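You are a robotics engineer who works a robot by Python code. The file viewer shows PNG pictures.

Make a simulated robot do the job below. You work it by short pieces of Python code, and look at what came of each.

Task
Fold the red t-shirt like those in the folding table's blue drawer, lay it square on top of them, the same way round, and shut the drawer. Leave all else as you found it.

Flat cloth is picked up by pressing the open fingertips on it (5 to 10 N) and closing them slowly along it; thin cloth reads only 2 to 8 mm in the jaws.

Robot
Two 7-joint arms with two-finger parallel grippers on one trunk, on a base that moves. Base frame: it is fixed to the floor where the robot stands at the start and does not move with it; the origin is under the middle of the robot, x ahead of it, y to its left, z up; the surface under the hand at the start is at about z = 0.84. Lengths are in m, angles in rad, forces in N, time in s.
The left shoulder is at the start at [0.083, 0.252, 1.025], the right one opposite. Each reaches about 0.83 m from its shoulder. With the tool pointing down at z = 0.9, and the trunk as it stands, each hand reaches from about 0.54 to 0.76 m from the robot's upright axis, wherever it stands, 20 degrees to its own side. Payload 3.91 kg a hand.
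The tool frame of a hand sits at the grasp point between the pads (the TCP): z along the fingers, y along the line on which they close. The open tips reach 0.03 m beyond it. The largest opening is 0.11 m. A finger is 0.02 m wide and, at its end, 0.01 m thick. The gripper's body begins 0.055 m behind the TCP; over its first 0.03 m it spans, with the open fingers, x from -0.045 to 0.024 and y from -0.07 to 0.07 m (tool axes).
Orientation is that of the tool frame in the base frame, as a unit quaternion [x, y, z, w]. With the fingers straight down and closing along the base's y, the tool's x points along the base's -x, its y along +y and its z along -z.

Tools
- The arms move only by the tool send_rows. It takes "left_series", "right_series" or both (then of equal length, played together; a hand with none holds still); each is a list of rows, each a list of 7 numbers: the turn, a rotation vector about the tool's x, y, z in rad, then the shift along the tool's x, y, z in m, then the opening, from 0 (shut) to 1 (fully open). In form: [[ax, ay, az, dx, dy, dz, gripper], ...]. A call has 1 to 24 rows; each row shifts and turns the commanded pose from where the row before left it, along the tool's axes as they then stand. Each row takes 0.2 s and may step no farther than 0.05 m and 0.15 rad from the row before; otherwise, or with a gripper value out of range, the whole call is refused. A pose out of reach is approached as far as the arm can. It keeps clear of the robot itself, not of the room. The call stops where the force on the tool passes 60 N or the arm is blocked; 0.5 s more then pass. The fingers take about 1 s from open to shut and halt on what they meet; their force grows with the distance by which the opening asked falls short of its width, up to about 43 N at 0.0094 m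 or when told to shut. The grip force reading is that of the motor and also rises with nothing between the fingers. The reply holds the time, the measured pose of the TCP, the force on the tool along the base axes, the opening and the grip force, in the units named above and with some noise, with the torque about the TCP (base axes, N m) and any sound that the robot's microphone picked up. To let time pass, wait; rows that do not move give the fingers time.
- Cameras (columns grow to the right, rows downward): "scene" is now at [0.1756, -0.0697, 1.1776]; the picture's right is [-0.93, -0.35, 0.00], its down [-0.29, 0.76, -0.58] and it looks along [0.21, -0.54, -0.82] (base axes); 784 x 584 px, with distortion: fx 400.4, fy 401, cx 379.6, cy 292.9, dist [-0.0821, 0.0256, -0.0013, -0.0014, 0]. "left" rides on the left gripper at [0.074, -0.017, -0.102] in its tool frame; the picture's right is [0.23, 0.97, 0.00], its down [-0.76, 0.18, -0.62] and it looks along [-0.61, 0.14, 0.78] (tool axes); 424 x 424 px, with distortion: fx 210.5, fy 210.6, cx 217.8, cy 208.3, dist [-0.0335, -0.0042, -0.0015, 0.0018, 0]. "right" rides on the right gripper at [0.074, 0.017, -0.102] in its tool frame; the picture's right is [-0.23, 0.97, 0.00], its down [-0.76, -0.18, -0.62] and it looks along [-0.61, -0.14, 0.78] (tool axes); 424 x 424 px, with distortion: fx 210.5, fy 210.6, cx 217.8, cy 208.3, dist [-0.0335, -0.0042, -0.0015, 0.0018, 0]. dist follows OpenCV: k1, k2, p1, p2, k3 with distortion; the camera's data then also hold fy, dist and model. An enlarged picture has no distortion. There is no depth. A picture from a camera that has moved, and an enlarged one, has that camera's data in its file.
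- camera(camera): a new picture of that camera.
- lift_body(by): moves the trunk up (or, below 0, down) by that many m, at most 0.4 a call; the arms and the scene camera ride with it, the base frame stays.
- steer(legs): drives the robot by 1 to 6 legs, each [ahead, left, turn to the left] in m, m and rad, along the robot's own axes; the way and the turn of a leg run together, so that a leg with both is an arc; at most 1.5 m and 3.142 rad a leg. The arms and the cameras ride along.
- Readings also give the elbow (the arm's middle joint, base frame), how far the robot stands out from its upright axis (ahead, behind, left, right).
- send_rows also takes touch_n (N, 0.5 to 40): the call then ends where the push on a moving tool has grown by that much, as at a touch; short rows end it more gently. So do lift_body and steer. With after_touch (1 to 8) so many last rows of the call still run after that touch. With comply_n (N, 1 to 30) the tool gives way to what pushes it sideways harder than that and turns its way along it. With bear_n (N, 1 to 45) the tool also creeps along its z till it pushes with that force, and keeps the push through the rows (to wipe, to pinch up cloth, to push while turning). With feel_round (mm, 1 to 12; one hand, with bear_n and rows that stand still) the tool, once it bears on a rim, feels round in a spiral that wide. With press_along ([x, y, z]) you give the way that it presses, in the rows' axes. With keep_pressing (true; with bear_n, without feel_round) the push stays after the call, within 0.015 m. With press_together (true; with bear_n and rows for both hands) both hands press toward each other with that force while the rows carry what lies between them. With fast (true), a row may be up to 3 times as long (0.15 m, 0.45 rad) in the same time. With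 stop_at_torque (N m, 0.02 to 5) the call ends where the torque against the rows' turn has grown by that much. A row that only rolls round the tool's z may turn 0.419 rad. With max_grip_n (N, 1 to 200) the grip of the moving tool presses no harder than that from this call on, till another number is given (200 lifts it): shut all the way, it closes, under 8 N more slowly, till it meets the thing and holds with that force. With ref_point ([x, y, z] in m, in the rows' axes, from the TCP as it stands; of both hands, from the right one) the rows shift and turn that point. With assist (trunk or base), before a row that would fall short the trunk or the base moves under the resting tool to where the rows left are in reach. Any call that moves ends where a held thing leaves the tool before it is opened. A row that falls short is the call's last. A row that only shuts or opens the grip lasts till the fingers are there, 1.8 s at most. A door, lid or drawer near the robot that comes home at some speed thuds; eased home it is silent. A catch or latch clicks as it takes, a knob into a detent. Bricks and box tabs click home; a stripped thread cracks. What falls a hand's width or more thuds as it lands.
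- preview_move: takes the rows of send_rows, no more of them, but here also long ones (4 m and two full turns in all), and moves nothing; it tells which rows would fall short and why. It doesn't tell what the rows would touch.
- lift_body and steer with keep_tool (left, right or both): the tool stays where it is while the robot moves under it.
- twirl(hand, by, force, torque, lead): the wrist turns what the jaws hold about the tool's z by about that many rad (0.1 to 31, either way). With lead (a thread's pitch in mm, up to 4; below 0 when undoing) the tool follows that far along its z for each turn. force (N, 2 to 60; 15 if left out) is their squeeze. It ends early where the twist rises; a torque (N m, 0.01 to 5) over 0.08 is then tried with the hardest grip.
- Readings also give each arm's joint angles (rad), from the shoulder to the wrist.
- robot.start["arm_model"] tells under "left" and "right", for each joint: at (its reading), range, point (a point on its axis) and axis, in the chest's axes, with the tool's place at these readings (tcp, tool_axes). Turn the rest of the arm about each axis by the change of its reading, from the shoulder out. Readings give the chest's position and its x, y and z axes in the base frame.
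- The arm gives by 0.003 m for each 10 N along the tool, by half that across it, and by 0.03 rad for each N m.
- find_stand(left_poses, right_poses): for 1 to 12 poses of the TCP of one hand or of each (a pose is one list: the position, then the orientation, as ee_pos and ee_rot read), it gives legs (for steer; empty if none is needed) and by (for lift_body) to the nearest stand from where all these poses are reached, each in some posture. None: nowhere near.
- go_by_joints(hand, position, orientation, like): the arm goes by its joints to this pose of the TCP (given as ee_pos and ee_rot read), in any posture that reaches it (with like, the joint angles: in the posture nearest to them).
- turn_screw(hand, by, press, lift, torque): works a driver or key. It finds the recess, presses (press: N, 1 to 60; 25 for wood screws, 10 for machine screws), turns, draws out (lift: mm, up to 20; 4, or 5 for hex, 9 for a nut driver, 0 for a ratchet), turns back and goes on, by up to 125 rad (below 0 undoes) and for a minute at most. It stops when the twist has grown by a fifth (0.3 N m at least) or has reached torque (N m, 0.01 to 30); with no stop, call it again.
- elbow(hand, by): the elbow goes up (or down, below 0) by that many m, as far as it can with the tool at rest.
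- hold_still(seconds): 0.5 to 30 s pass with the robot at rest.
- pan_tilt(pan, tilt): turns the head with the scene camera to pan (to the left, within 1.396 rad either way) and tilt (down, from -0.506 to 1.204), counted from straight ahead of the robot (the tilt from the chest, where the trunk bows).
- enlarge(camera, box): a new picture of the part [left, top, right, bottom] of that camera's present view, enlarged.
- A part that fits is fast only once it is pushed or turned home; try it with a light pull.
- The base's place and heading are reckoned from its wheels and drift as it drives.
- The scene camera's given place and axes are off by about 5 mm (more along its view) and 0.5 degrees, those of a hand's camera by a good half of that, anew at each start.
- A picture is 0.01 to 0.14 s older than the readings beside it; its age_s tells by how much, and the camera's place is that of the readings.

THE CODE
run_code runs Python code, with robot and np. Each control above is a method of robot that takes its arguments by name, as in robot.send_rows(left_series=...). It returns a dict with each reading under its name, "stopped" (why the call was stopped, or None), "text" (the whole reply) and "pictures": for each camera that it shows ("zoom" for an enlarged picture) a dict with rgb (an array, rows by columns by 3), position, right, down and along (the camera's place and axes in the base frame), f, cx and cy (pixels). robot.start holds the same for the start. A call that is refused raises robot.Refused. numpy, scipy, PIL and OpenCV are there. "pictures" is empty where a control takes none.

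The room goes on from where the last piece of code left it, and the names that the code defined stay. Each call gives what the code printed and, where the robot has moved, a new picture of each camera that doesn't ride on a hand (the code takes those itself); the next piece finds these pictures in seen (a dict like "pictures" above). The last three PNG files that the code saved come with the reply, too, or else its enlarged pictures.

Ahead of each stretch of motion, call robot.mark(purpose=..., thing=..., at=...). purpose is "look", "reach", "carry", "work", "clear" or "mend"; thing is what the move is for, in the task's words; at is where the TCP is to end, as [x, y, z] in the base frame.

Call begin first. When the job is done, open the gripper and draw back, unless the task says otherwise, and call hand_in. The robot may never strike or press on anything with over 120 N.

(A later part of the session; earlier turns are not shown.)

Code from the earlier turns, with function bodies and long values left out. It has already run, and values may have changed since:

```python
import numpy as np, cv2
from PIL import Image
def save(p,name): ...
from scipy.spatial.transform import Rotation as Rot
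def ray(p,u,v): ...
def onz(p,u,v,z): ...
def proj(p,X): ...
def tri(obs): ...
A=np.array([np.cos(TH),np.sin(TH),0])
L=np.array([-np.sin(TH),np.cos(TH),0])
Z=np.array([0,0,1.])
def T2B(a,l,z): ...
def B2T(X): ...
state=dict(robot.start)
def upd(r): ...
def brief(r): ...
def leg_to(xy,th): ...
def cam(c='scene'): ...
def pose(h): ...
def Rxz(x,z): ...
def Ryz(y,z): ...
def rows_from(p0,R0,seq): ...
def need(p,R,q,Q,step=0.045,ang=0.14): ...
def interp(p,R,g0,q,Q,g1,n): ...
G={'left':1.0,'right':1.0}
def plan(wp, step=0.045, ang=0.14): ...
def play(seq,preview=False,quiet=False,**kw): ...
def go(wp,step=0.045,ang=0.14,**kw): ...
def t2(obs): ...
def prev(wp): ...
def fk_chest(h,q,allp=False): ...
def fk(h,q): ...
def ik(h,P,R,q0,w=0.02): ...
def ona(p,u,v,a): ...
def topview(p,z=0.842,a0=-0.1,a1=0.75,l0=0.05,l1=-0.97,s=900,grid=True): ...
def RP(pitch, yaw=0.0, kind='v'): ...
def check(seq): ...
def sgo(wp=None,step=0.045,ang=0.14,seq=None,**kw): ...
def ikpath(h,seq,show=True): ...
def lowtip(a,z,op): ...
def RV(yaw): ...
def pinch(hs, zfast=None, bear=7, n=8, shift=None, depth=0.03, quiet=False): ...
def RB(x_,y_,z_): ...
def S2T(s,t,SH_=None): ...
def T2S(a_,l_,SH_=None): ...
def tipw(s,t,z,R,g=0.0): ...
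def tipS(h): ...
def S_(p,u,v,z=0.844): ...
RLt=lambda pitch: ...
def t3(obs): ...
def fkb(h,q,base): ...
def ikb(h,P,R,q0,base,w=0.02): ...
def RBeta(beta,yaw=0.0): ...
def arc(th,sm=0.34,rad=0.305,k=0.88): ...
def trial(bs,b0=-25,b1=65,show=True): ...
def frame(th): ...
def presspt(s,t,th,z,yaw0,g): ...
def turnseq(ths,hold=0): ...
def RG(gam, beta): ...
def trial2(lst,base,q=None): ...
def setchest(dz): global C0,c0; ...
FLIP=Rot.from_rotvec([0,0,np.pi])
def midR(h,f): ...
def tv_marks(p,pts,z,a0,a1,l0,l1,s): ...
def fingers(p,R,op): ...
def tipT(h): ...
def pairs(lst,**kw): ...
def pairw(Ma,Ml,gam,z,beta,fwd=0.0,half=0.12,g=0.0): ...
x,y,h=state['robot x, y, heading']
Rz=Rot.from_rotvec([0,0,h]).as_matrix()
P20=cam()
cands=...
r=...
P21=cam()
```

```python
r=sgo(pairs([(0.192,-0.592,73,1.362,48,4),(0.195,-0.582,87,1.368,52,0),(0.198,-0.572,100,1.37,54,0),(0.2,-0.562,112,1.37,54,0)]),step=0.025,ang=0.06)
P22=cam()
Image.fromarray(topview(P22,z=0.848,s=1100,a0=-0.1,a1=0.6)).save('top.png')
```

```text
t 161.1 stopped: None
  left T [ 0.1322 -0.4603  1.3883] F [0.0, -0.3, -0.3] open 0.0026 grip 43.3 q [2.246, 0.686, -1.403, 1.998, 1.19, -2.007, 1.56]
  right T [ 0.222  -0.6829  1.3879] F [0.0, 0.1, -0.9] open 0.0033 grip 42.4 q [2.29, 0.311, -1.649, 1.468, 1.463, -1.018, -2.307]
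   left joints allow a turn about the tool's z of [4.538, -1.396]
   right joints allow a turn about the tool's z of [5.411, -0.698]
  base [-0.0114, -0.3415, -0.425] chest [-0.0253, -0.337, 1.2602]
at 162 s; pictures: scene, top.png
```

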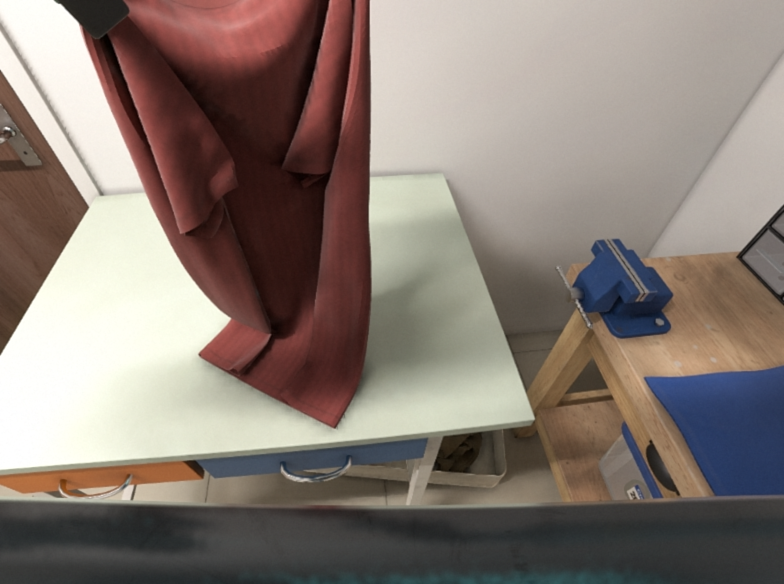

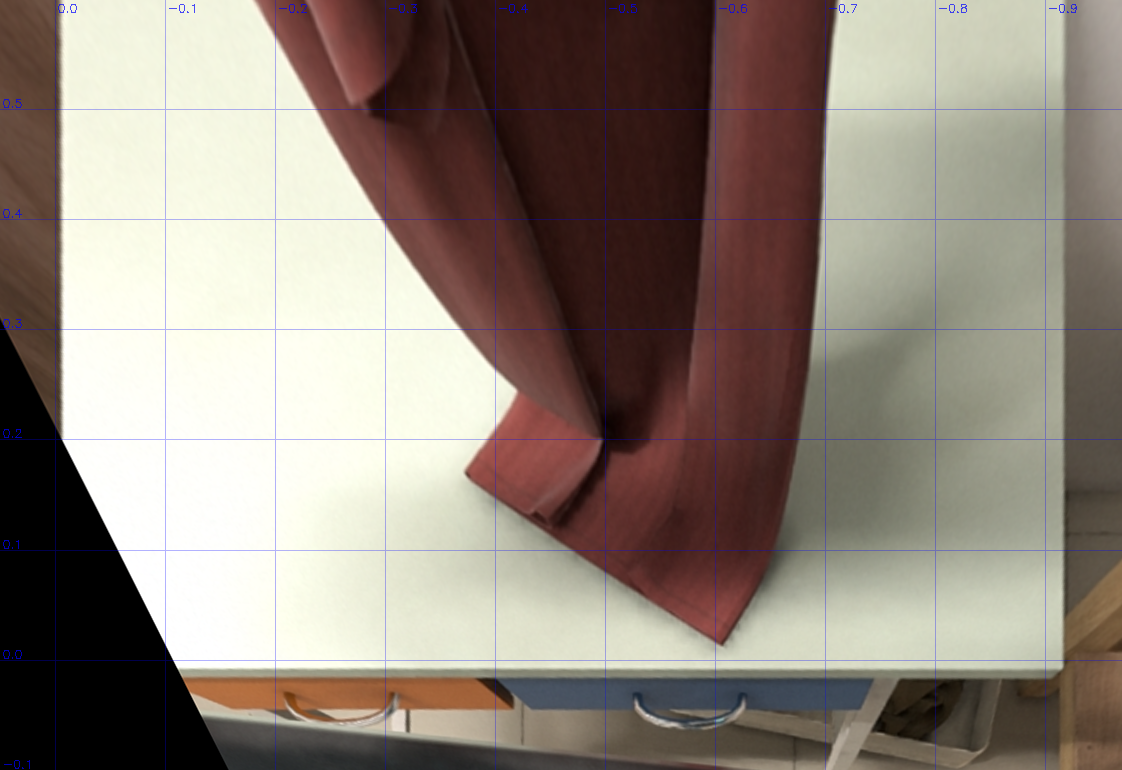

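```python
robot.mark(purpose="work", thing="red t-shirt", at=pairw(0.53,-0.56,90,1.16,60)['right'][0].tolist())
r=sgo(pairs([(0.25,-0.565,112,1.372,55,0),(0.30,-0.57,110,1.37,57,0),(0.345,-0.572,106,1.362,58,0)]),step=0.02,ang=0.06)
P23=cam()
Image.fromarray(topview(P23,z=0.848,s=1100,a0=-0.1,a1=0.6)).save('top.png')
```

```text
t 164.3 stopped: None
  left T [ 0.2876 -0.4632  1.3779] F [0.4, -0.4, -0.3] open 0.0026 grip 43.3 q [2.244, 0.595, -1.672, 1.562, 1.026, -1.52, 1.299]
  right T [ 0.3537 -0.693   1.377 ] F [0.1, 0.2, -1.1] open 0.0033 grip 43.4 q [2.129, 0.038, -1.632, 0.812, 1.47, -0.906, -2.628]
   left joints allow a turn about the tool's z of [4.363, -2.967]
   right joints allow a turn about the tool's z of [5.585, -0.349]
  base [-0.0113, -0.3415, -0.425] chest [-0.0239, -0.3375, 1.2598]
at 165 s; pictures: scene, top.png
```

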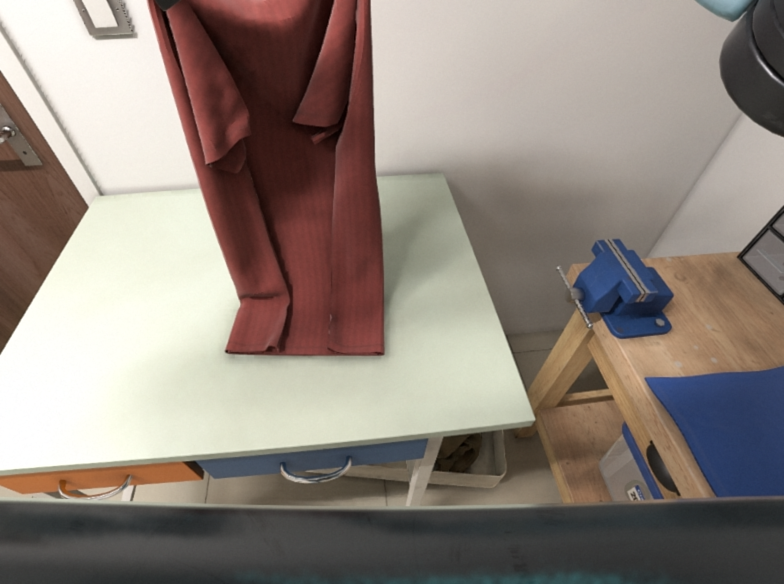

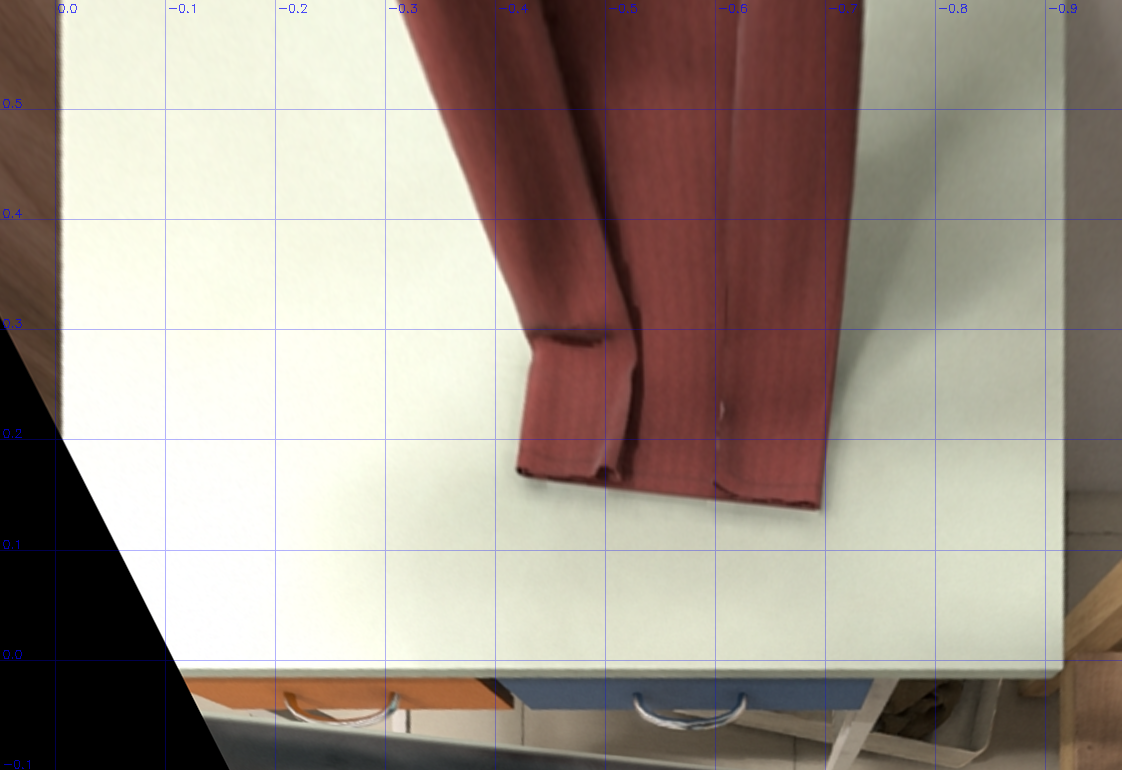

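```python
r=sgo(pairs([(0.362,-0.566,98,1.338,59,0),(0.378,-0.56,92,1.312,60,0)]),step=0.02,ang=0.06,quiet=True)
x,y,h=state['robot x, y, heading']
r=upd(robot.steer(legs=[leg_to(np.array([x,y])+A[:2]*0.085,h)]));assert not r['stopped']
r=upd(robot.lift_body(by=-0.085));brief(r);print(tipT('left'),tipT('right'))
P24=cam()
Image.fromarray(topview(P24,z=0.848,s=1100,a0=-0.1,a1=0.6)).save('top.png')
s=plan(pairs([(0.50,-0.558,90,1.212,62,0),(0.535,-0.558,90,1.175,63,0)]),step=0.02);print(check(s))
```

```text
t 171.6 stopped: None
  left T [ 0.4322 -0.4412  1.2442] F [0.0, -0.7, -0.3] open 0.0026 grip 42.7 q [1.836, 0.627, -0.78, 1.712, 0.606, -1.63, 0.777]
  right T [ 0.4407 -0.6818  1.2446] F [0.4, 0.2, -0.7] open 0.0033 grip 43.3 q [2.178, 0.072, -1.283, 1.21, 0.763, -1.318, -2.155]
  base [0.068, -0.3722, -0.426] chest [0.1048, -0.3861, 1.1713]
[ 0.4581 -0.4404  1.2292] [ 0.4667 -0.6809  1.2297]
every row is in reach
at 173 s; pictures: scene, top.png
```

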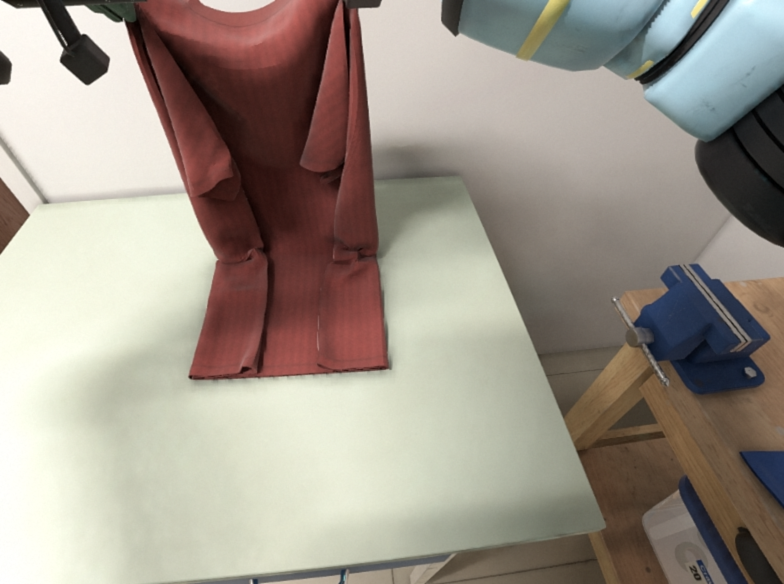

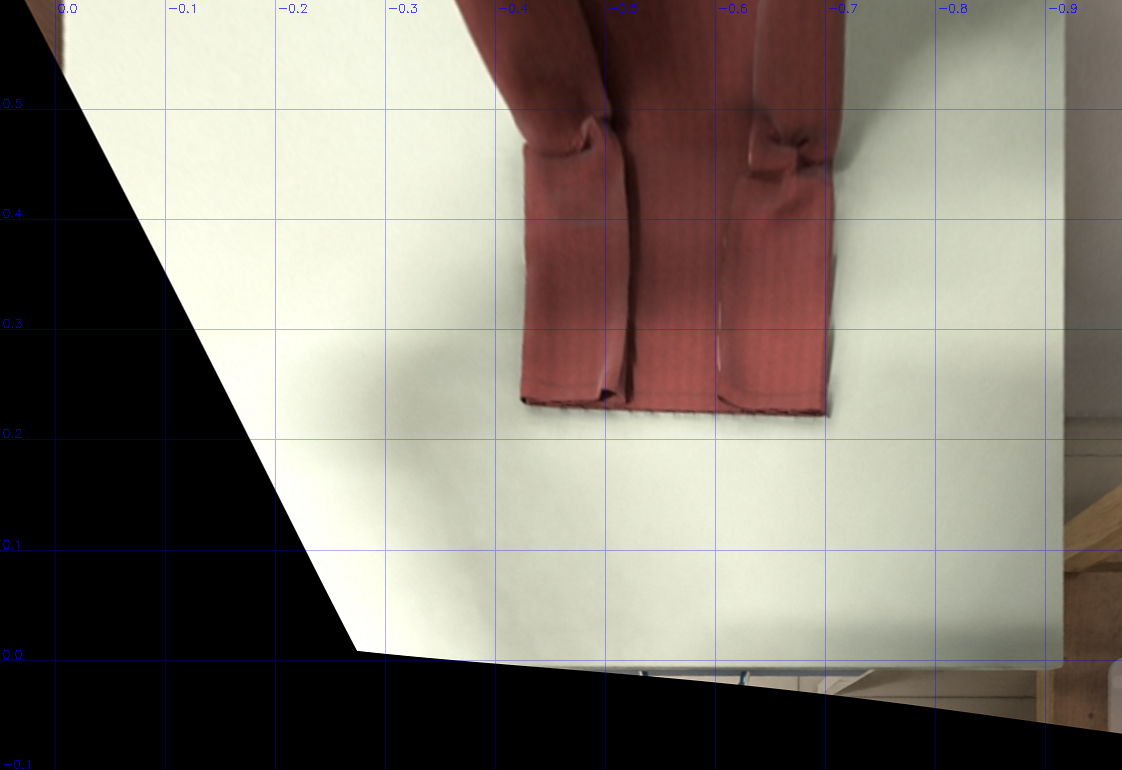

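```python
Ml=-0.563
fwdp=[(0.50,Ml,89,1.205,64,0),(0.54,Ml,88.5,1.168,68,0),(0.575,Ml,88.5,1.135,71,0)]
back=[(0.565-0.283*np.sin(np.radians(t)),Ml+0.003*t/60,88.5,0.852+0.272*np.cos(np.radians(t)),71-t*0.12,0) for t in (8,20,32,44,56)]
s=plan(pairs(fwdp+back),step=0.025,ang=0.06);print(len(s['left']),check(s))
robot.mark(purpose="work", thing="red t-shirt's upper half", at=pairw(0.277,-0.56,88.5,0.872,62)['right'][0].tolist())
r=sgo(seq=s)
P25=cam()
Image.fromarray(topview(P25,z=0.855,s=1100,a0=0.0,a1=0.7,l0=-0.2)).save('top.png')
save(cam('left'),'l1.png');save(cam('right'),'r1.png')
```

```text
23 every row is in reach
t 178.8 stopped: None
  left T [ 0.3072 -0.4402  1.0154] F [0.3, -0.6, -0.3] open 0.0026 grip 42.8 q [1.155, 0.929, -0.859, 2.339, 0.175, -1.445, 1.159]
  right T [ 0.3006 -0.6796  1.0153] F [0.4, 0.4, -0.5] open 0.0033 grip 43.3 q [1.773, 0.248, -1.559, 1.932, 0.234, -1.611, -1.588]
   left joints allow a turn about the tool's z of [5.061, -3.142]
   right joints allow a turn about the tool's z of [3.491, -2.269]
  base [0.0681, -0.3722, -0.426] chest [0.1048, -0.3862, 1.1722]
at 180 s; pictures: scene, top.png, l1.png, r1.png
```

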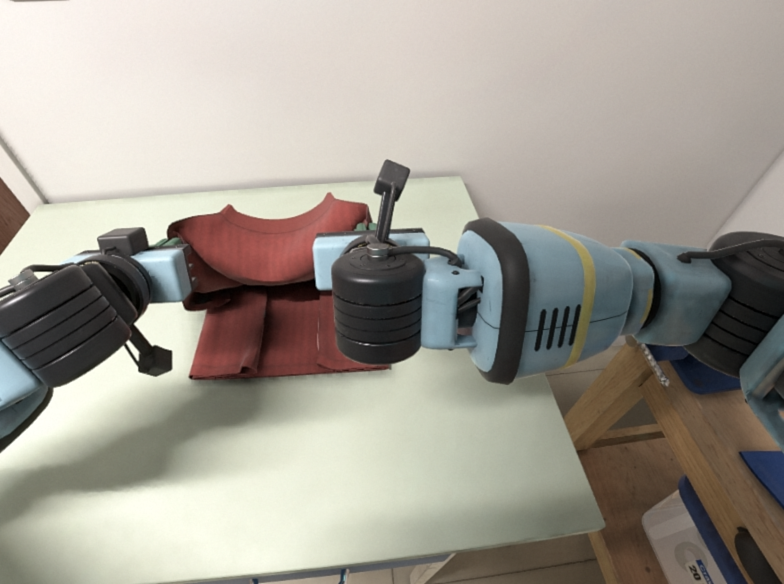

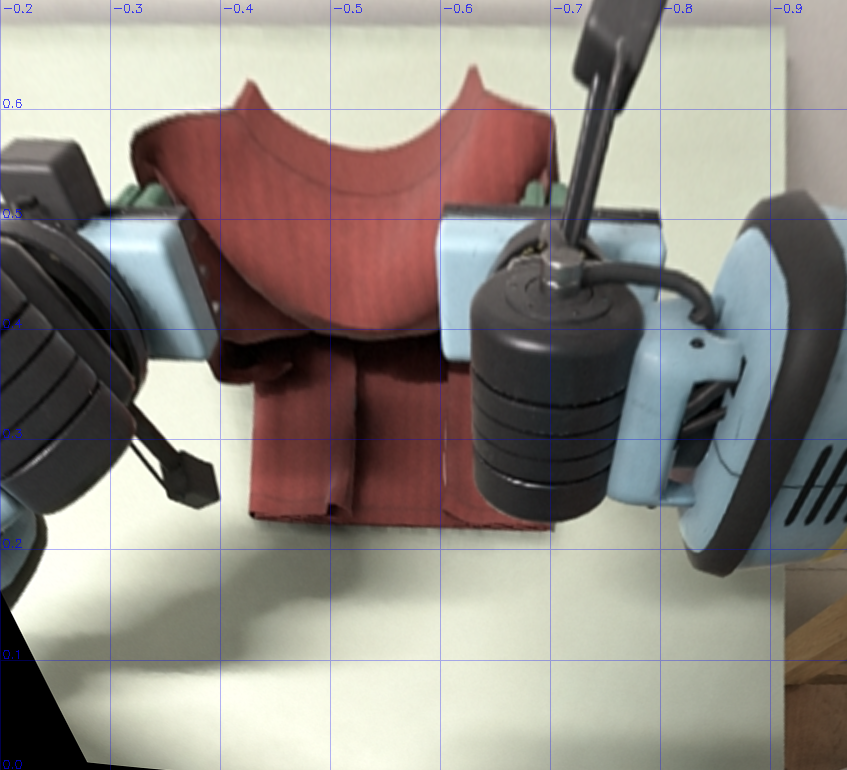

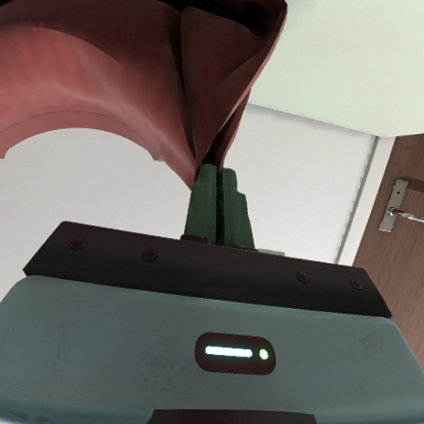

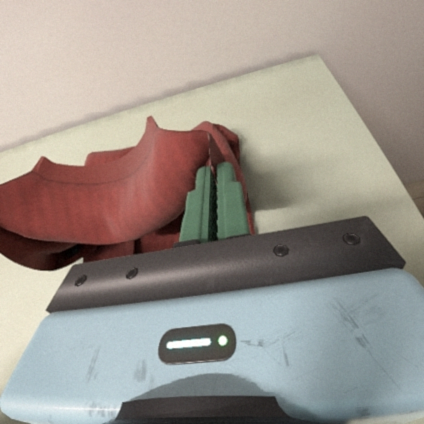

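```python
def pairs2(lst):
    o={'left':[],'right':[]}
    for w,hf in lst:
        pw=pairw(*w,half=hf)
        for h in o:o[h].append(pw[h])
    return o
r=sgo(pairs2([((0.32,-0.56,88.5,0.99,67,0),0.129),((0.31,-0.56,88.5,0.975,70,0),0.138)]),step=0.008,ang=0.04)
save(robot.enlarge(camera='scene',box=[130,160,430,384])['pictures']['zoom'],'z1.png')
save(cam('left'),'l1.png');save(cam('right'),'r1.png')
```

```text
t 181.4 stopped: None
  left T [ 0.2852 -0.4219  0.9853] F [-0.1, -0.8, -0.1] open 0.0026 grip 42.6 q [0.977, 1.026, -0.88, 2.393, -0.077, -1.318, 1.288]
  right T [ 0.2786 -0.6978  0.9857] F [0.5, 0.4, -0.6] open 0.0033 grip 42.8 q [1.714, 0.311, -1.665, 2.026, 0.035, -1.63, -1.508]
   left joints allow a turn about the tool's z of [5.061, -3.142]
   right joints allow a turn about the tool's z of [3.665, -2.443]
  base [0.0681, -0.3722, -0.426] chest [0.1048, -0.3862, 1.1722]
at 182 s; pictures: scene, z1.png, l1.png, r1.png
```

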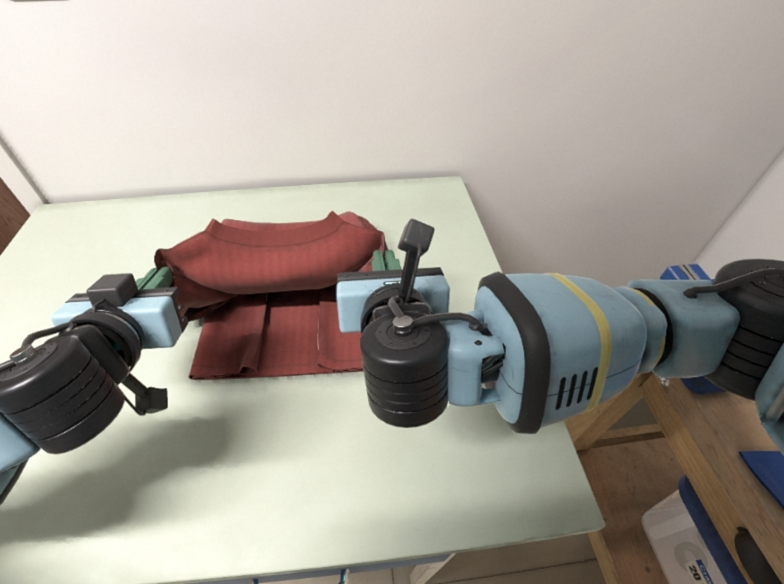

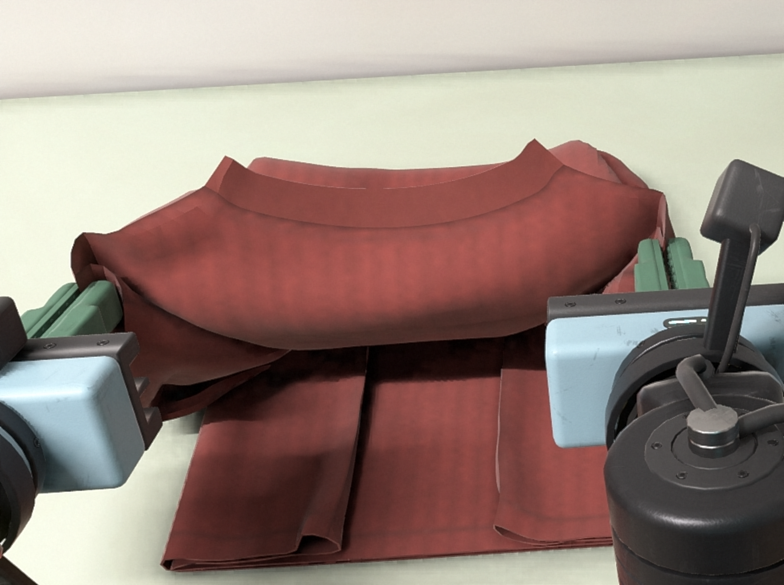

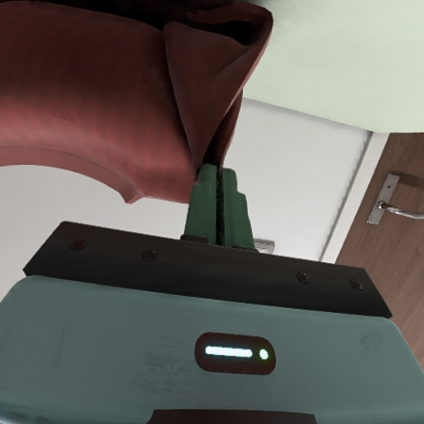

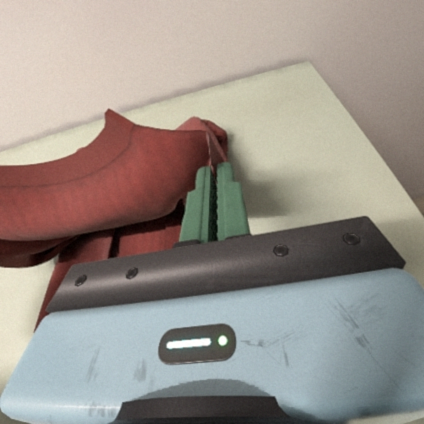

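```python
def pw2(Ma,Ml,z,bl,br,half,g=0.0,gam=88.5):
    return {'left':pairw(Ma,Ml,gam,z,bl,half=half,g=g)['left'],'right':pairw(Ma,Ml,gam,z,br,half=half,g=g)['right']}
def stack_(lst): return {h:[w[h] for w in lst] for h in ('left','right')}
s=plan(stack_([pw2(0.292,-0.56,0.94,63,68,0.138),pw2(0.28,-0.56,0.905,57,65,0.138),pw2(0.275,-0.56,0.88,53,62,0.137)]),step=0.015,ang=0.05)
for h in s:
    qs=ikpath(h,s[h],False);print(h,qs[-1].round(2),B2T(fk(h,qs[-1])[2][[3,5]]),B2T(state[h+'_elbow']))
r=sgo(seq=s)
print(B2T(state['left_elbow']))
P26=cam()
Image.fromarray(topview(P26,z=0.86,s=1400,a0=0.1,a1=0.7,l0=-0.28,l1=-0.85)).save('top.png')
save(cam('left'),'l1.png');save(cam('right'),'r1.png')
```

```text
left [ 0.91  1.02 -0.94  2.35  0.11 -1.34  1.27] [[-0.0227 -0.1367  1.0006]
 [ 0.1029 -0.4185  1.0124]] [-0.0138 -0.1351  1.0109]
right [ 1.58  0.3  -1.75  1.99  0.01 -1.61 -1.44] [[ 0.0726 -0.9973  1.0273]
 [ 0.0773 -0.6918  0.9833]] [ 0.0882 -1.0014  1.072 ]
t 184.4 stopped: None
  left T [ 0.2545 -0.4221  0.8975] F [0.1, -0.6, 0.3] open 0.0026 grip 43.5 q [0.913, 1.019, -0.934, 2.346, 0.106, -1.339, 1.272]
  right T [ 0.2445 -0.6958  0.8939] F [0.6, 0.2, 0.3] open 0.0033 grip 42.5 q [1.583, 0.298, -1.756, 1.993, 0.014, -1.613, -1.428]
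   left joints allow a turn about the tool's z of [5.061, -3.142]
   right joints allow a turn about the tool's z of [3.84, -2.443]
  base [0.0681, -0.3722, -0.426] chest [0.1048, -0.3861, 1.1717]
[-0.023  -0.1361  0.9999]
at 185 s; pictures: scene, top.png, l1.png, r1.png
```

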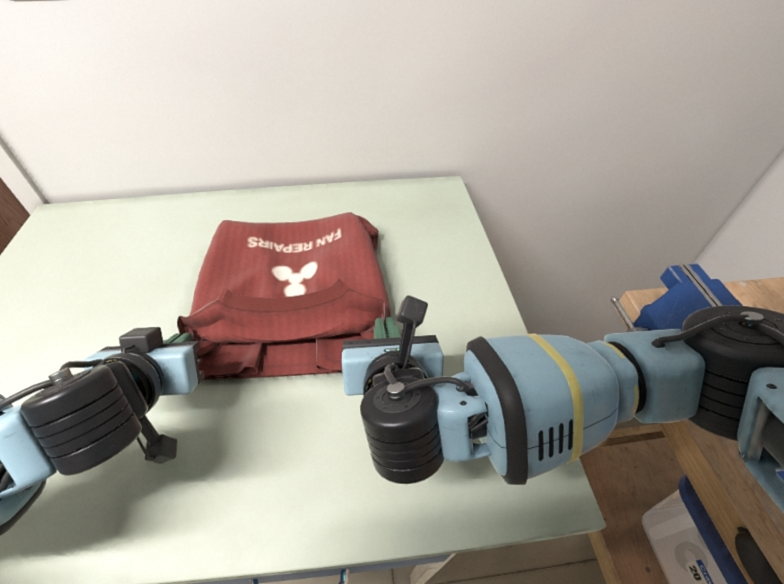

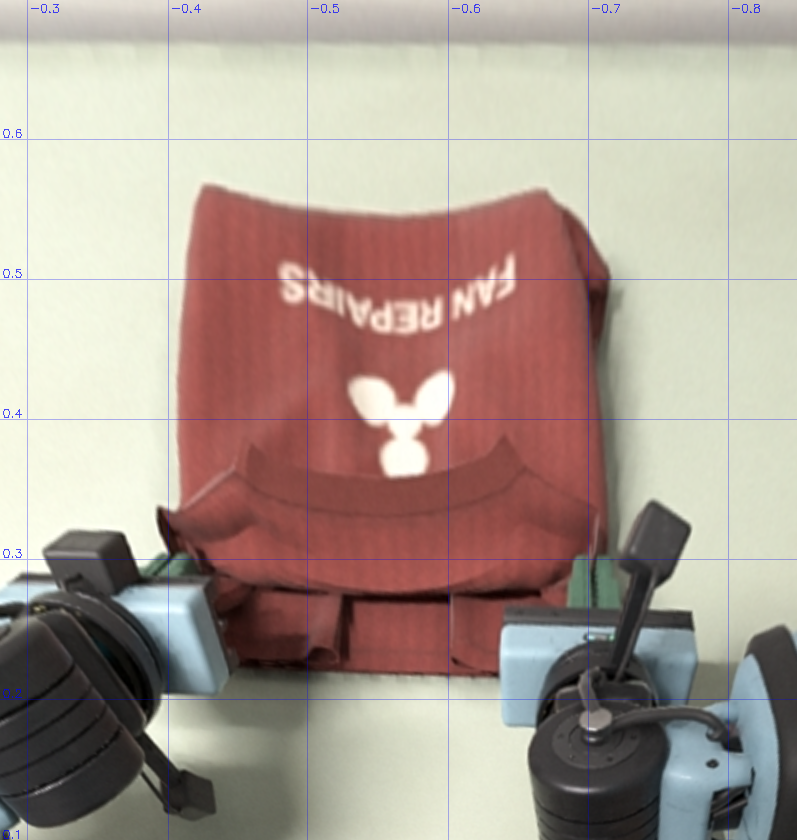

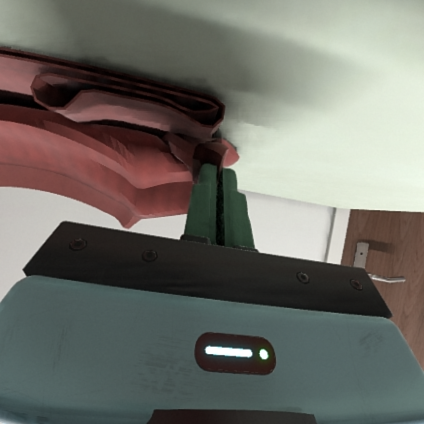

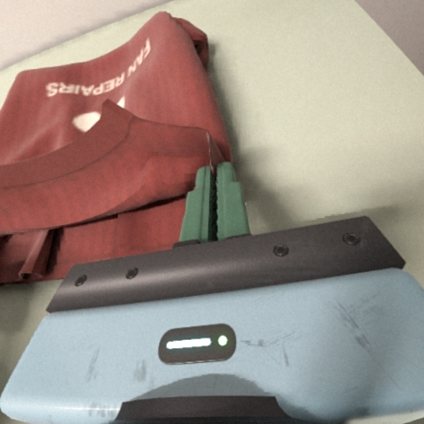

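```python
g3=0.028/0.11
seq=stack_([pw2(0.274,-0.56,0.877,53,63,0.135,g=0.1),pw2(0.272,-0.56,0.875,53,63,0.134,g=0.2),pw2(0.268,-0.56,0.875,53,63,0.133,g=g3),pw2(0.26,-0.56,0.875,53,62,0.131,g=g3),pw2(0.252,-0.56,0.875,52,60,0.127,g=g3),pw2(0.252,-0.56,0.875,52,60,0.127,g=g3)])
robot.mark(purpose="clear", thing="red t-shirt's shoulders", at=seq['right'][-1][0].tolist())
r=sgo(seq=seq)
P27=cam()
Image.fromarray(topview(P27,z=0.86,s=1400,a0=0.1,a1=0.7,l0=-0.28,l1=-0.85)).save('top.png')
save(cam('left'),'l1.png');save(cam('right'),'r1.png')
```

```text
t 186.4 stopped: None
  left T [ 0.2324 -0.4317  0.8937] F [0.1, -0.5, -0.3] open 0.0277 grip 0.1 q [0.908, 1.005, -0.979, 2.4, 0.073, -1.412, 1.297]
  right T [ 0.2227 -0.6869  0.89  ] F [0.5, 0.0, -0.4] open 0.0281 grip 0.1 q [1.562, 0.276, -1.756, 2.032, 0.033, -1.672, -1.429]
   left joints allow a turn about the tool's z of [5.061, -2.967]
   right joints allow a turn about the tool's z of [3.84, -2.443]
  base [0.0681, -0.3722, -0.426] chest [0.105, -0.3862, 1.1717]
at 187 s; pictures: scene, top.png, l1.png, r1.png
```

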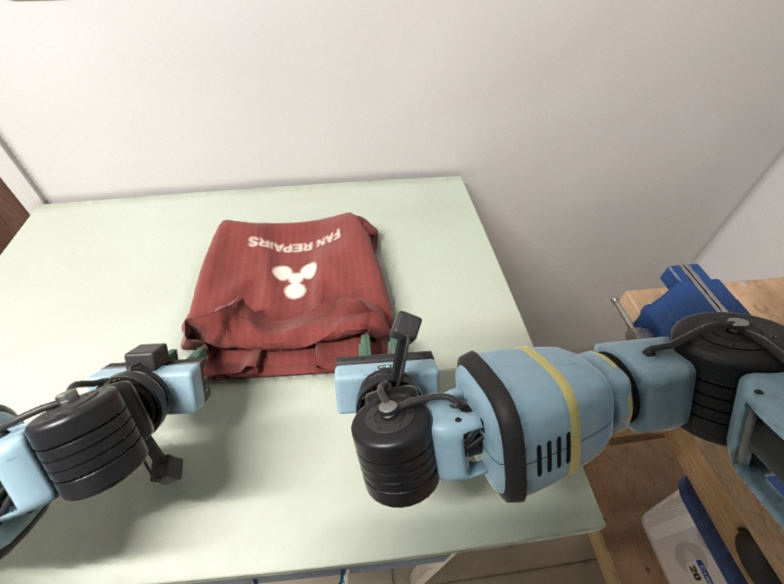

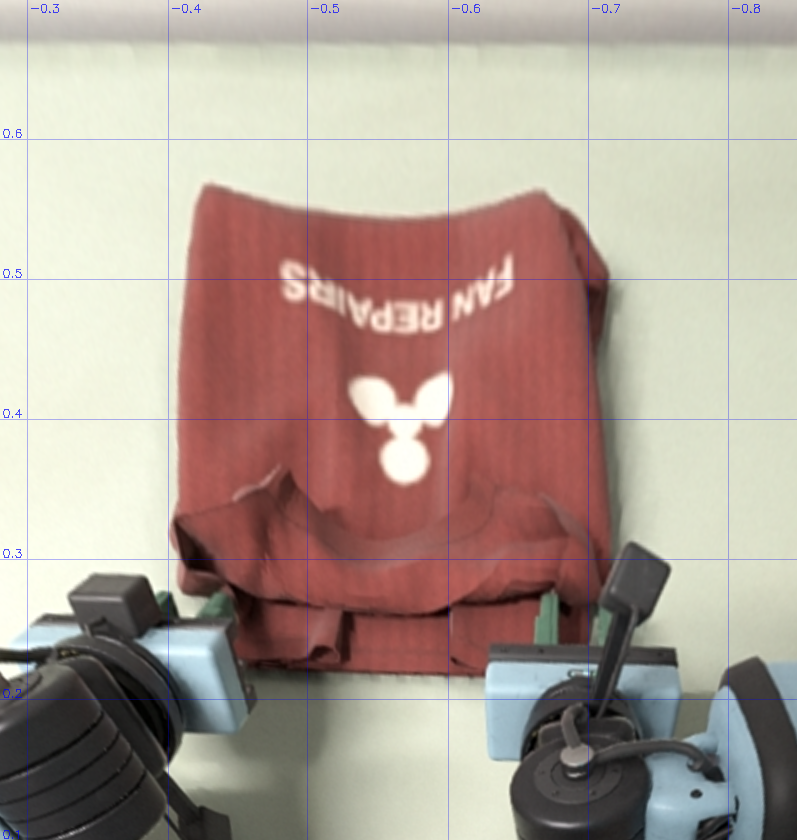

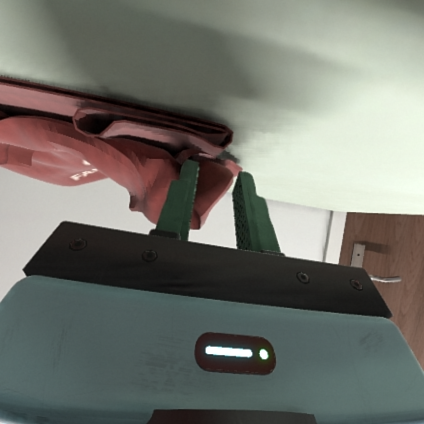

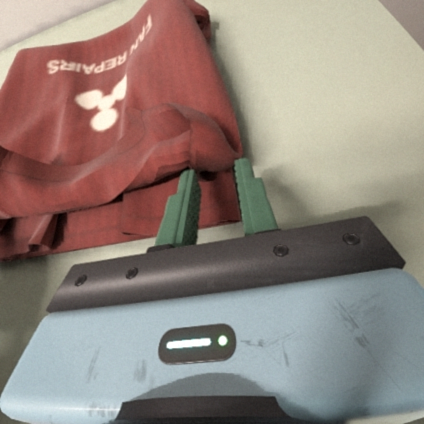

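```python
zE=robot.enlarge(camera='scene',box=[165,195,415,381])['pictures']['zoom'];save(zE,'z1.png')
zF=robot.enlarge(camera='right',box=[0,20,270,290])['pictures']['zoom'];save(zF,'z2.png')
zG=robot.enlarge(camera='left',box=[0,30,270,300])['pictures']['zoom'];save(zG,'z3.png')
```

```text
at 187 s; pictures: z1.png, z2.png, z3.png
```

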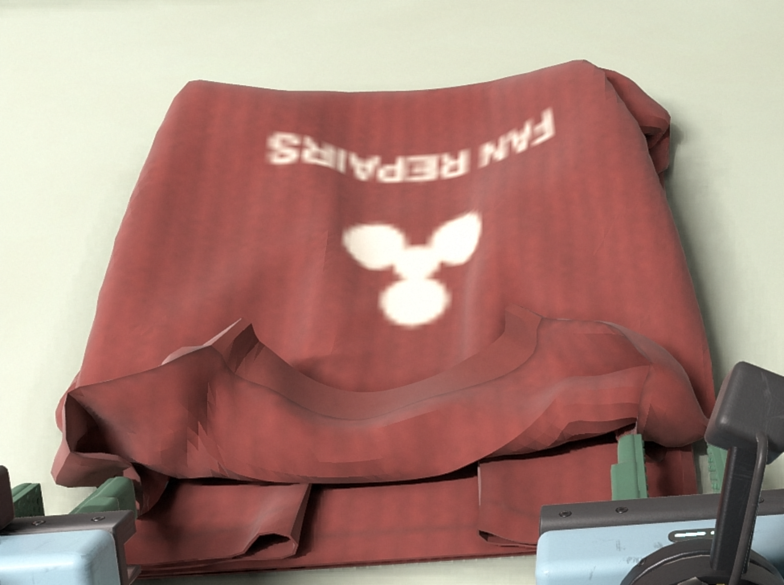

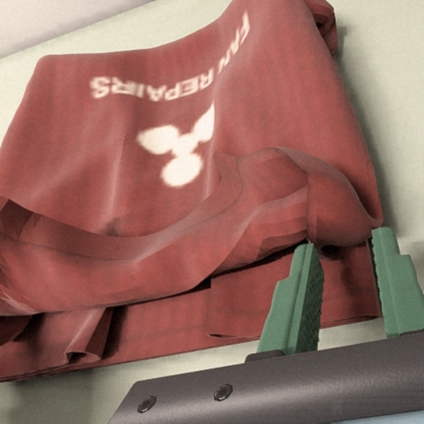

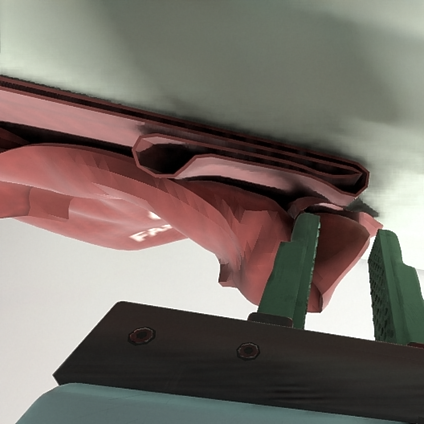

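```python
print('edge',B2T(onz(P27,440,552,0.84)),B2T(onz(P27,604,527,0.84)),B2T(onz(P27,250,575,0.84)))
print('hem',B2T(onz(zE,140,574,0.843)),B2T(onz(zE,535,553,0.843)),B2T(onz(zF,382,316,0.846)),B2T(onz(zF,0,380,0.843)))
g1=0.012/0.11
def pp(al,ar,z,beta,g=g1,ll=-0.447,lr=-0.678):
    o={}
    for h,a_,l_ in(('left',al,ll),('right',ar,lr)):
        R=RG(88.5,beta)*(FLIP if h=='right' else Rot.identity());o[h]=(T2B(a_,l_,z)-R.apply([0,0,0.03]),R,g)
    return o
s=plan(stack_([pp(0.242,0.24,0.872,28,0.17),pp(0.243,0.24,0.866,3),pp(0.254,0.251,0.859,0)]),step=0.02,ang=0.12)
robot.mark(purpose="reach", thing="red t-shirt's hem", at=s['right'][-1][0].tolist())
r=sgo(seq=s)
seq={h:[(pose(h)[0]-Z*0.007*i,pose(h)[1],G[h]) for i in (1,2,3)] for h in ('left','right')}
r=play(seq,touch_n=3)
seq={h:[(pose(h)[0],pose(h)[1],G[h])]*4 for h in ('left','right')}
r=play(seq,bear_n=5,keep_pressing=True)
save(cam('left'),'l1.png');save(cam('right'),'r1.png')
```

```text
edge [-0.0048 -0.7294  0.84  ] [-0.0052 -0.9176  0.84  ] [-0.0054 -0.5284  0.84  ]
hem [ 0.2346 -0.4496  0.843 ] [ 0.2263 -0.6254  0.843 ] [ 0.221  -0.6976  0.846 ] [ 0.2292 -0.4342  0.843 ]
t 189.1 stopped: None
  left T [ 0.2528 -0.4472  0.8898] F [-0.4, 0.0, 0.1] open 0.0116 grip 0.0 q [1.351, 0.787, -0.991, 1.89, 1.176, -1.782, 1.004]
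  right T [ 0.2506 -0.6769  0.8896] F [0.2, 0.0, -0.3] open 0.0112 grip 0.4 q [1.614, 0.127, -1.314, 1.442, 1.173, -1.71, -1.979]
   left joints allow a turn about the tool's z of [4.014, -2.094]
   right joints allow a turn about the tool's z of [5.236, -1.047]
  base [0.068, -0.3722, -0.426] chest [0.1045, -0.386, 1.1717]
t 190.5 stopped: stopped in row 3 (left hand): the force on the tool changed by as much as was asked; the commanded pose now lies on the row's line, as far along as the tool got
  left T [ 0.2533 -0.4475  0.8815] F [-0.1, -0.5, 2.2] open 0.0116 grip 0.0 q [1.335, 0.785, -0.995, 1.883, 1.159, -1.766, 0.998]
  right T [ 0.2507 -0.6773  0.8795] F [0.1, 0.2, 0.4] open 0.0112 grip 0.3 q [1.6, 0.127, -1.325, 1.433, 1.159, -1.693, -1.984]
   left joints allow a turn about the tool's z of [4.014, -2.094]
   right joints allow a turn about the tool's z of [5.236, -1.047]
   stopped in row 3 (left hand) the force on the tool changed by as much as was asked; the commanded pose now lies on the row's line, as far along as the tool got
  base [0.0681, -0.3722, -0.426] chest [0.1046, -0.3861, 1.1717]
t 191.7 stopped: None
  left T [ 0.2531 -0.4475  0.8805] F [0.3, -0.3, 4.0] open 0.0116 grip 0.0 q [1.333, 0.785, -0.997, 1.881, 1.155, -1.763, 0.997]
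  right T [ 0.2506 -0.6772  0.875 ] F [0.5, 0.1, 3.5] open 0.0112 grip 0.2 q [1.593, 0.127, -1.328, 1.429, 1.152, -1.686, -1.988]
   left_mean force [0.0, -0.3, 3.33]
   left_still pressing with 5
   right_mean force [0.09, 0.31, 1.59]
   right_still pressing with 5
   left joints allow a turn about the tool's z of [4.014, -2.094]
   right joints allow a turn about the tool's z of [5.236, -1.047]
  base [0.0681, -0.3722, -0.426] chest [0.1044, -0.3861, 1.1717]
at 192 s; pictures: scene, l1.png, r1.png
```

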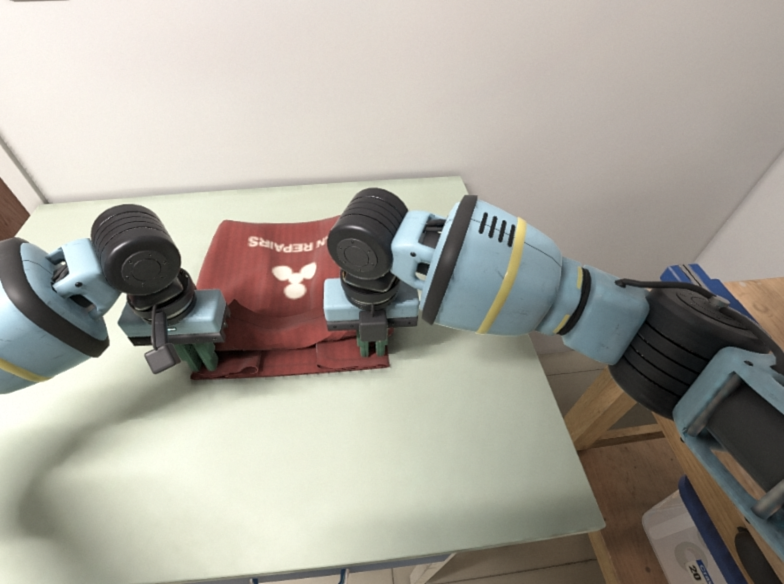

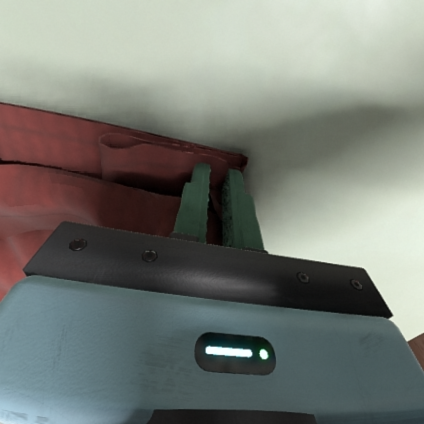

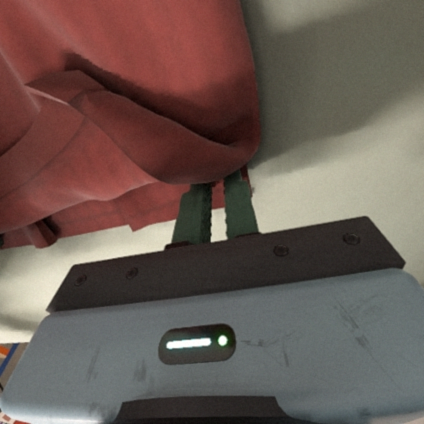

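```python
x,y,h=state['robot x, y, heading']
robot.mark(purpose="carry", thing="red t-shirt", at=T2B(-0.007,-0.677,0.875).tolist())
r=upd(robot.steer(legs=[leg_to(np.array([x,y])-A[:2]*0.23+L[:2]*0.004,h)]));brief(r)
P28=cam()
Image.fromarray(topview(P28,z=0.86,s=1400,a0=-0.12,a1=0.5,l0=-0.28,l1=-0.85)).save('top.png')
PL6=cam('left');PR7=cam('right');save(PL6,'l1.png');save(PR7,'r1.png')
```

```text
t 194.0 stopped: None
  left T [ 0.0146 -0.4416  0.8788] F [0.1, -0.4, 1.0] open 0.0116 grip 0.1 q [1.332, 0.784, -0.997, 1.881, 1.155, -1.763, 0.997]
  right T [ 0.0127 -0.6712  0.8748] F [0.7, -0.1, 1.3] open 0.0112 grip 0.0 q [1.595, 0.126, -1.33, 1.428, 1.154, -1.688, -1.991]
  base [-0.1575, -0.2952, -0.423] chest [-0.1196, -0.3067, 1.1719]
at 194 s; pictures: scene, top.png, l1.png, r1.png
```

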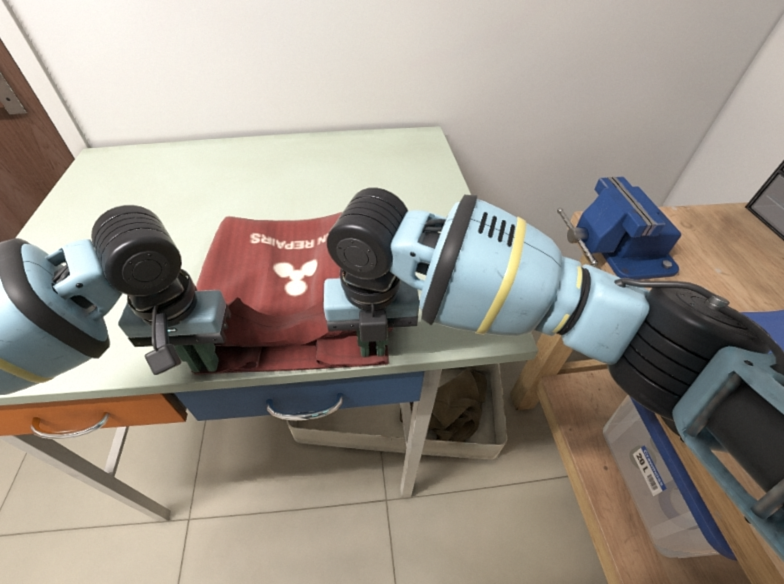

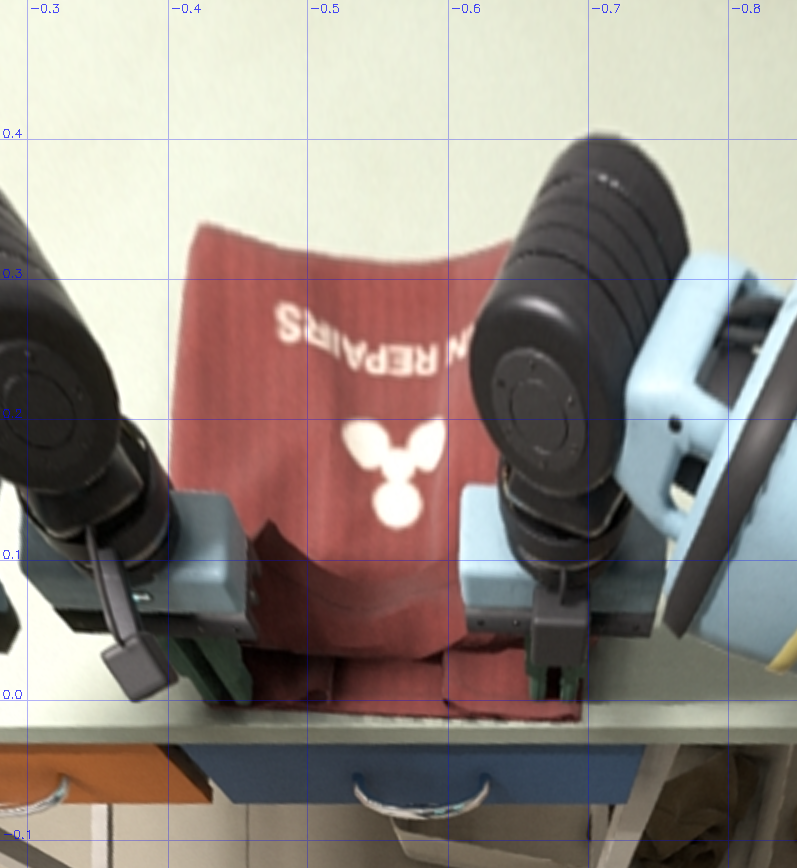

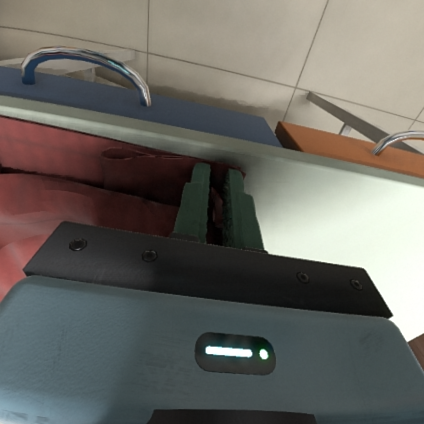

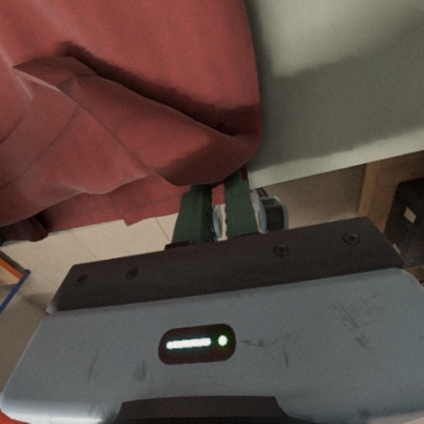

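```python
print('edge scene',[B2T(onz(P28,u,v,0.84))[:2] for u,v in[(60,393),(150,385),(450,361),(533,351)]])
zH_=robot.enlarge(camera='scene',box=[170,290,420,420])['pictures']['zoom'];save(zH_,'z1.png')
zI=robot.enlarge(camera='left',box=[80,70,300,290])['pictures']['zoom'];save(zI,'z2.png')
print('edge left cam',[B2T(onz(PL6,u,v,0.84))[:2] for u,v in[(300,164),(420,187),(40,112)]])
print('edge right cam',[B2T(onz(PR7,u,v,0.84))[:2] for u,v in[(260,187),(423,149)]])
print('hem left cam',[B2T(onz(PL6,u,v,0.846))[:2] for u,v in[(243,172),(120,139),(0,115)]])
print('hem right cam',[B2T(onz(PR7,u,v,0.846))[:2] for u,v in[(170,217),(128,224),(60,233)]], 'roll',B2T(onz(PR7,200,184,0.862)))
```

```text
edge scene [array([-0.0073, -0.2342]), array([-0.0054, -0.3609]), array([-0.0087, -0.785 ]), array([-0.0062, -0.9115])]
edge left cam [array([-0.0019, -0.3824]), array([-0.0032, -0.2759]), array([-0.0043, -0.5631])]
edge right cam [array([-0.0081, -0.6999]), array([-0.0056, -0.8156])]
hem left cam [array([ 0.0098, -0.4233]), array([ 0.002 , -0.5094]), array([-0.0003, -0.5864])]
hem right cam [array([-0.0142, -0.6239]), array([-0.0124, -0.5859]), array([-0.0067, -0.5192])] roll [ 0.0191 -0.6617  0.862 ]
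at 194 s; pictures: z1.png, z2.png
```

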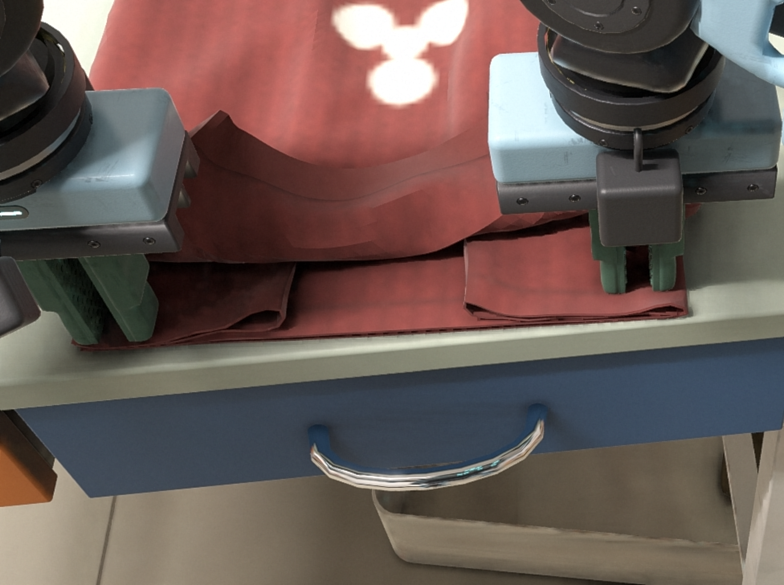

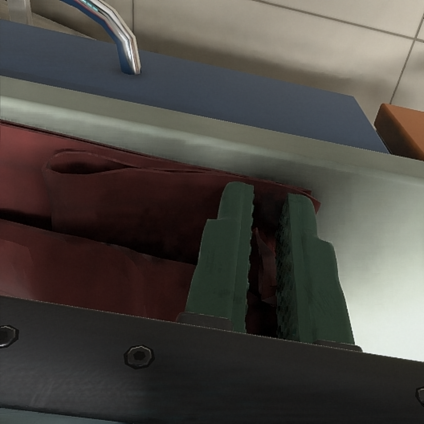

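```python
ll,lr=-0.443,-0.671
robot.mark(purpose="carry", thing="red t-shirt", at=T2B(-0.002,lr,0.875).tolist())
r=sgo(seq=stack_([pp(0.016,0.013,0.858,0,ll=ll,lr=lr),pp(0.03,0.022,0.862,0,ll=ll,lr=lr),pp(0.044,0.032,0.859,0,ll=ll,lr=lr),pp(0.045,0.033,0.853,0,ll=ll,lr=lr)]),quiet=True)
def zt(h): return tipT(h)[2]
def pp2(al,ar):
    return {'left':pp(al,ar,zt('left'),0,ll=ll,lr=lr)['left'],'right':pp(al,ar,zt('right'),0,ll=ll,lr=lr)['right']}
r=play(stack_([pp2(0.045,0.033)]*8+[pp2(0.045-0.043*f,0.033-0.035*f) for f in (0.08,0.22,0.4,0.6,0.78,0.92,1.0)]),bear_n=5)
P29=cam()
save(robot.enlarge(camera='scene',box=[170,290,420,420])['pictures']['zoom'],'z1.png')
PL6=cam('left');PR7=cam('right');save(PL6,'l1.png');save(PR7,'r1.png')
```

```text
t 198.9 stopped: None
  left T [ 0.004  -0.4429  0.877 ] F [1.3, -1.0, 4.5] open 0.0116 grip 0.1 q [1.306, 0.791, -0.984, 1.916, 1.15, -1.772, 1.026]
  right T [-0.0013 -0.6705  0.8739] F [2.5, -0.3, 5.7] open 0.0112 grip 0.3 q [1.576, 0.145, -1.33, 1.496, 1.138, -1.698, -1.955]
   left joints allow a turn about the tool's z of [4.014, -2.094]
   right joints allow a turn about the tool's z of [5.061, -1.047]
  base [-0.1578, -0.2952, -0.423] chest [-0.1204, -0.3068, 1.1718]
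at 199 s; pictures: scene, z1.png, l1.png, r1.png
```

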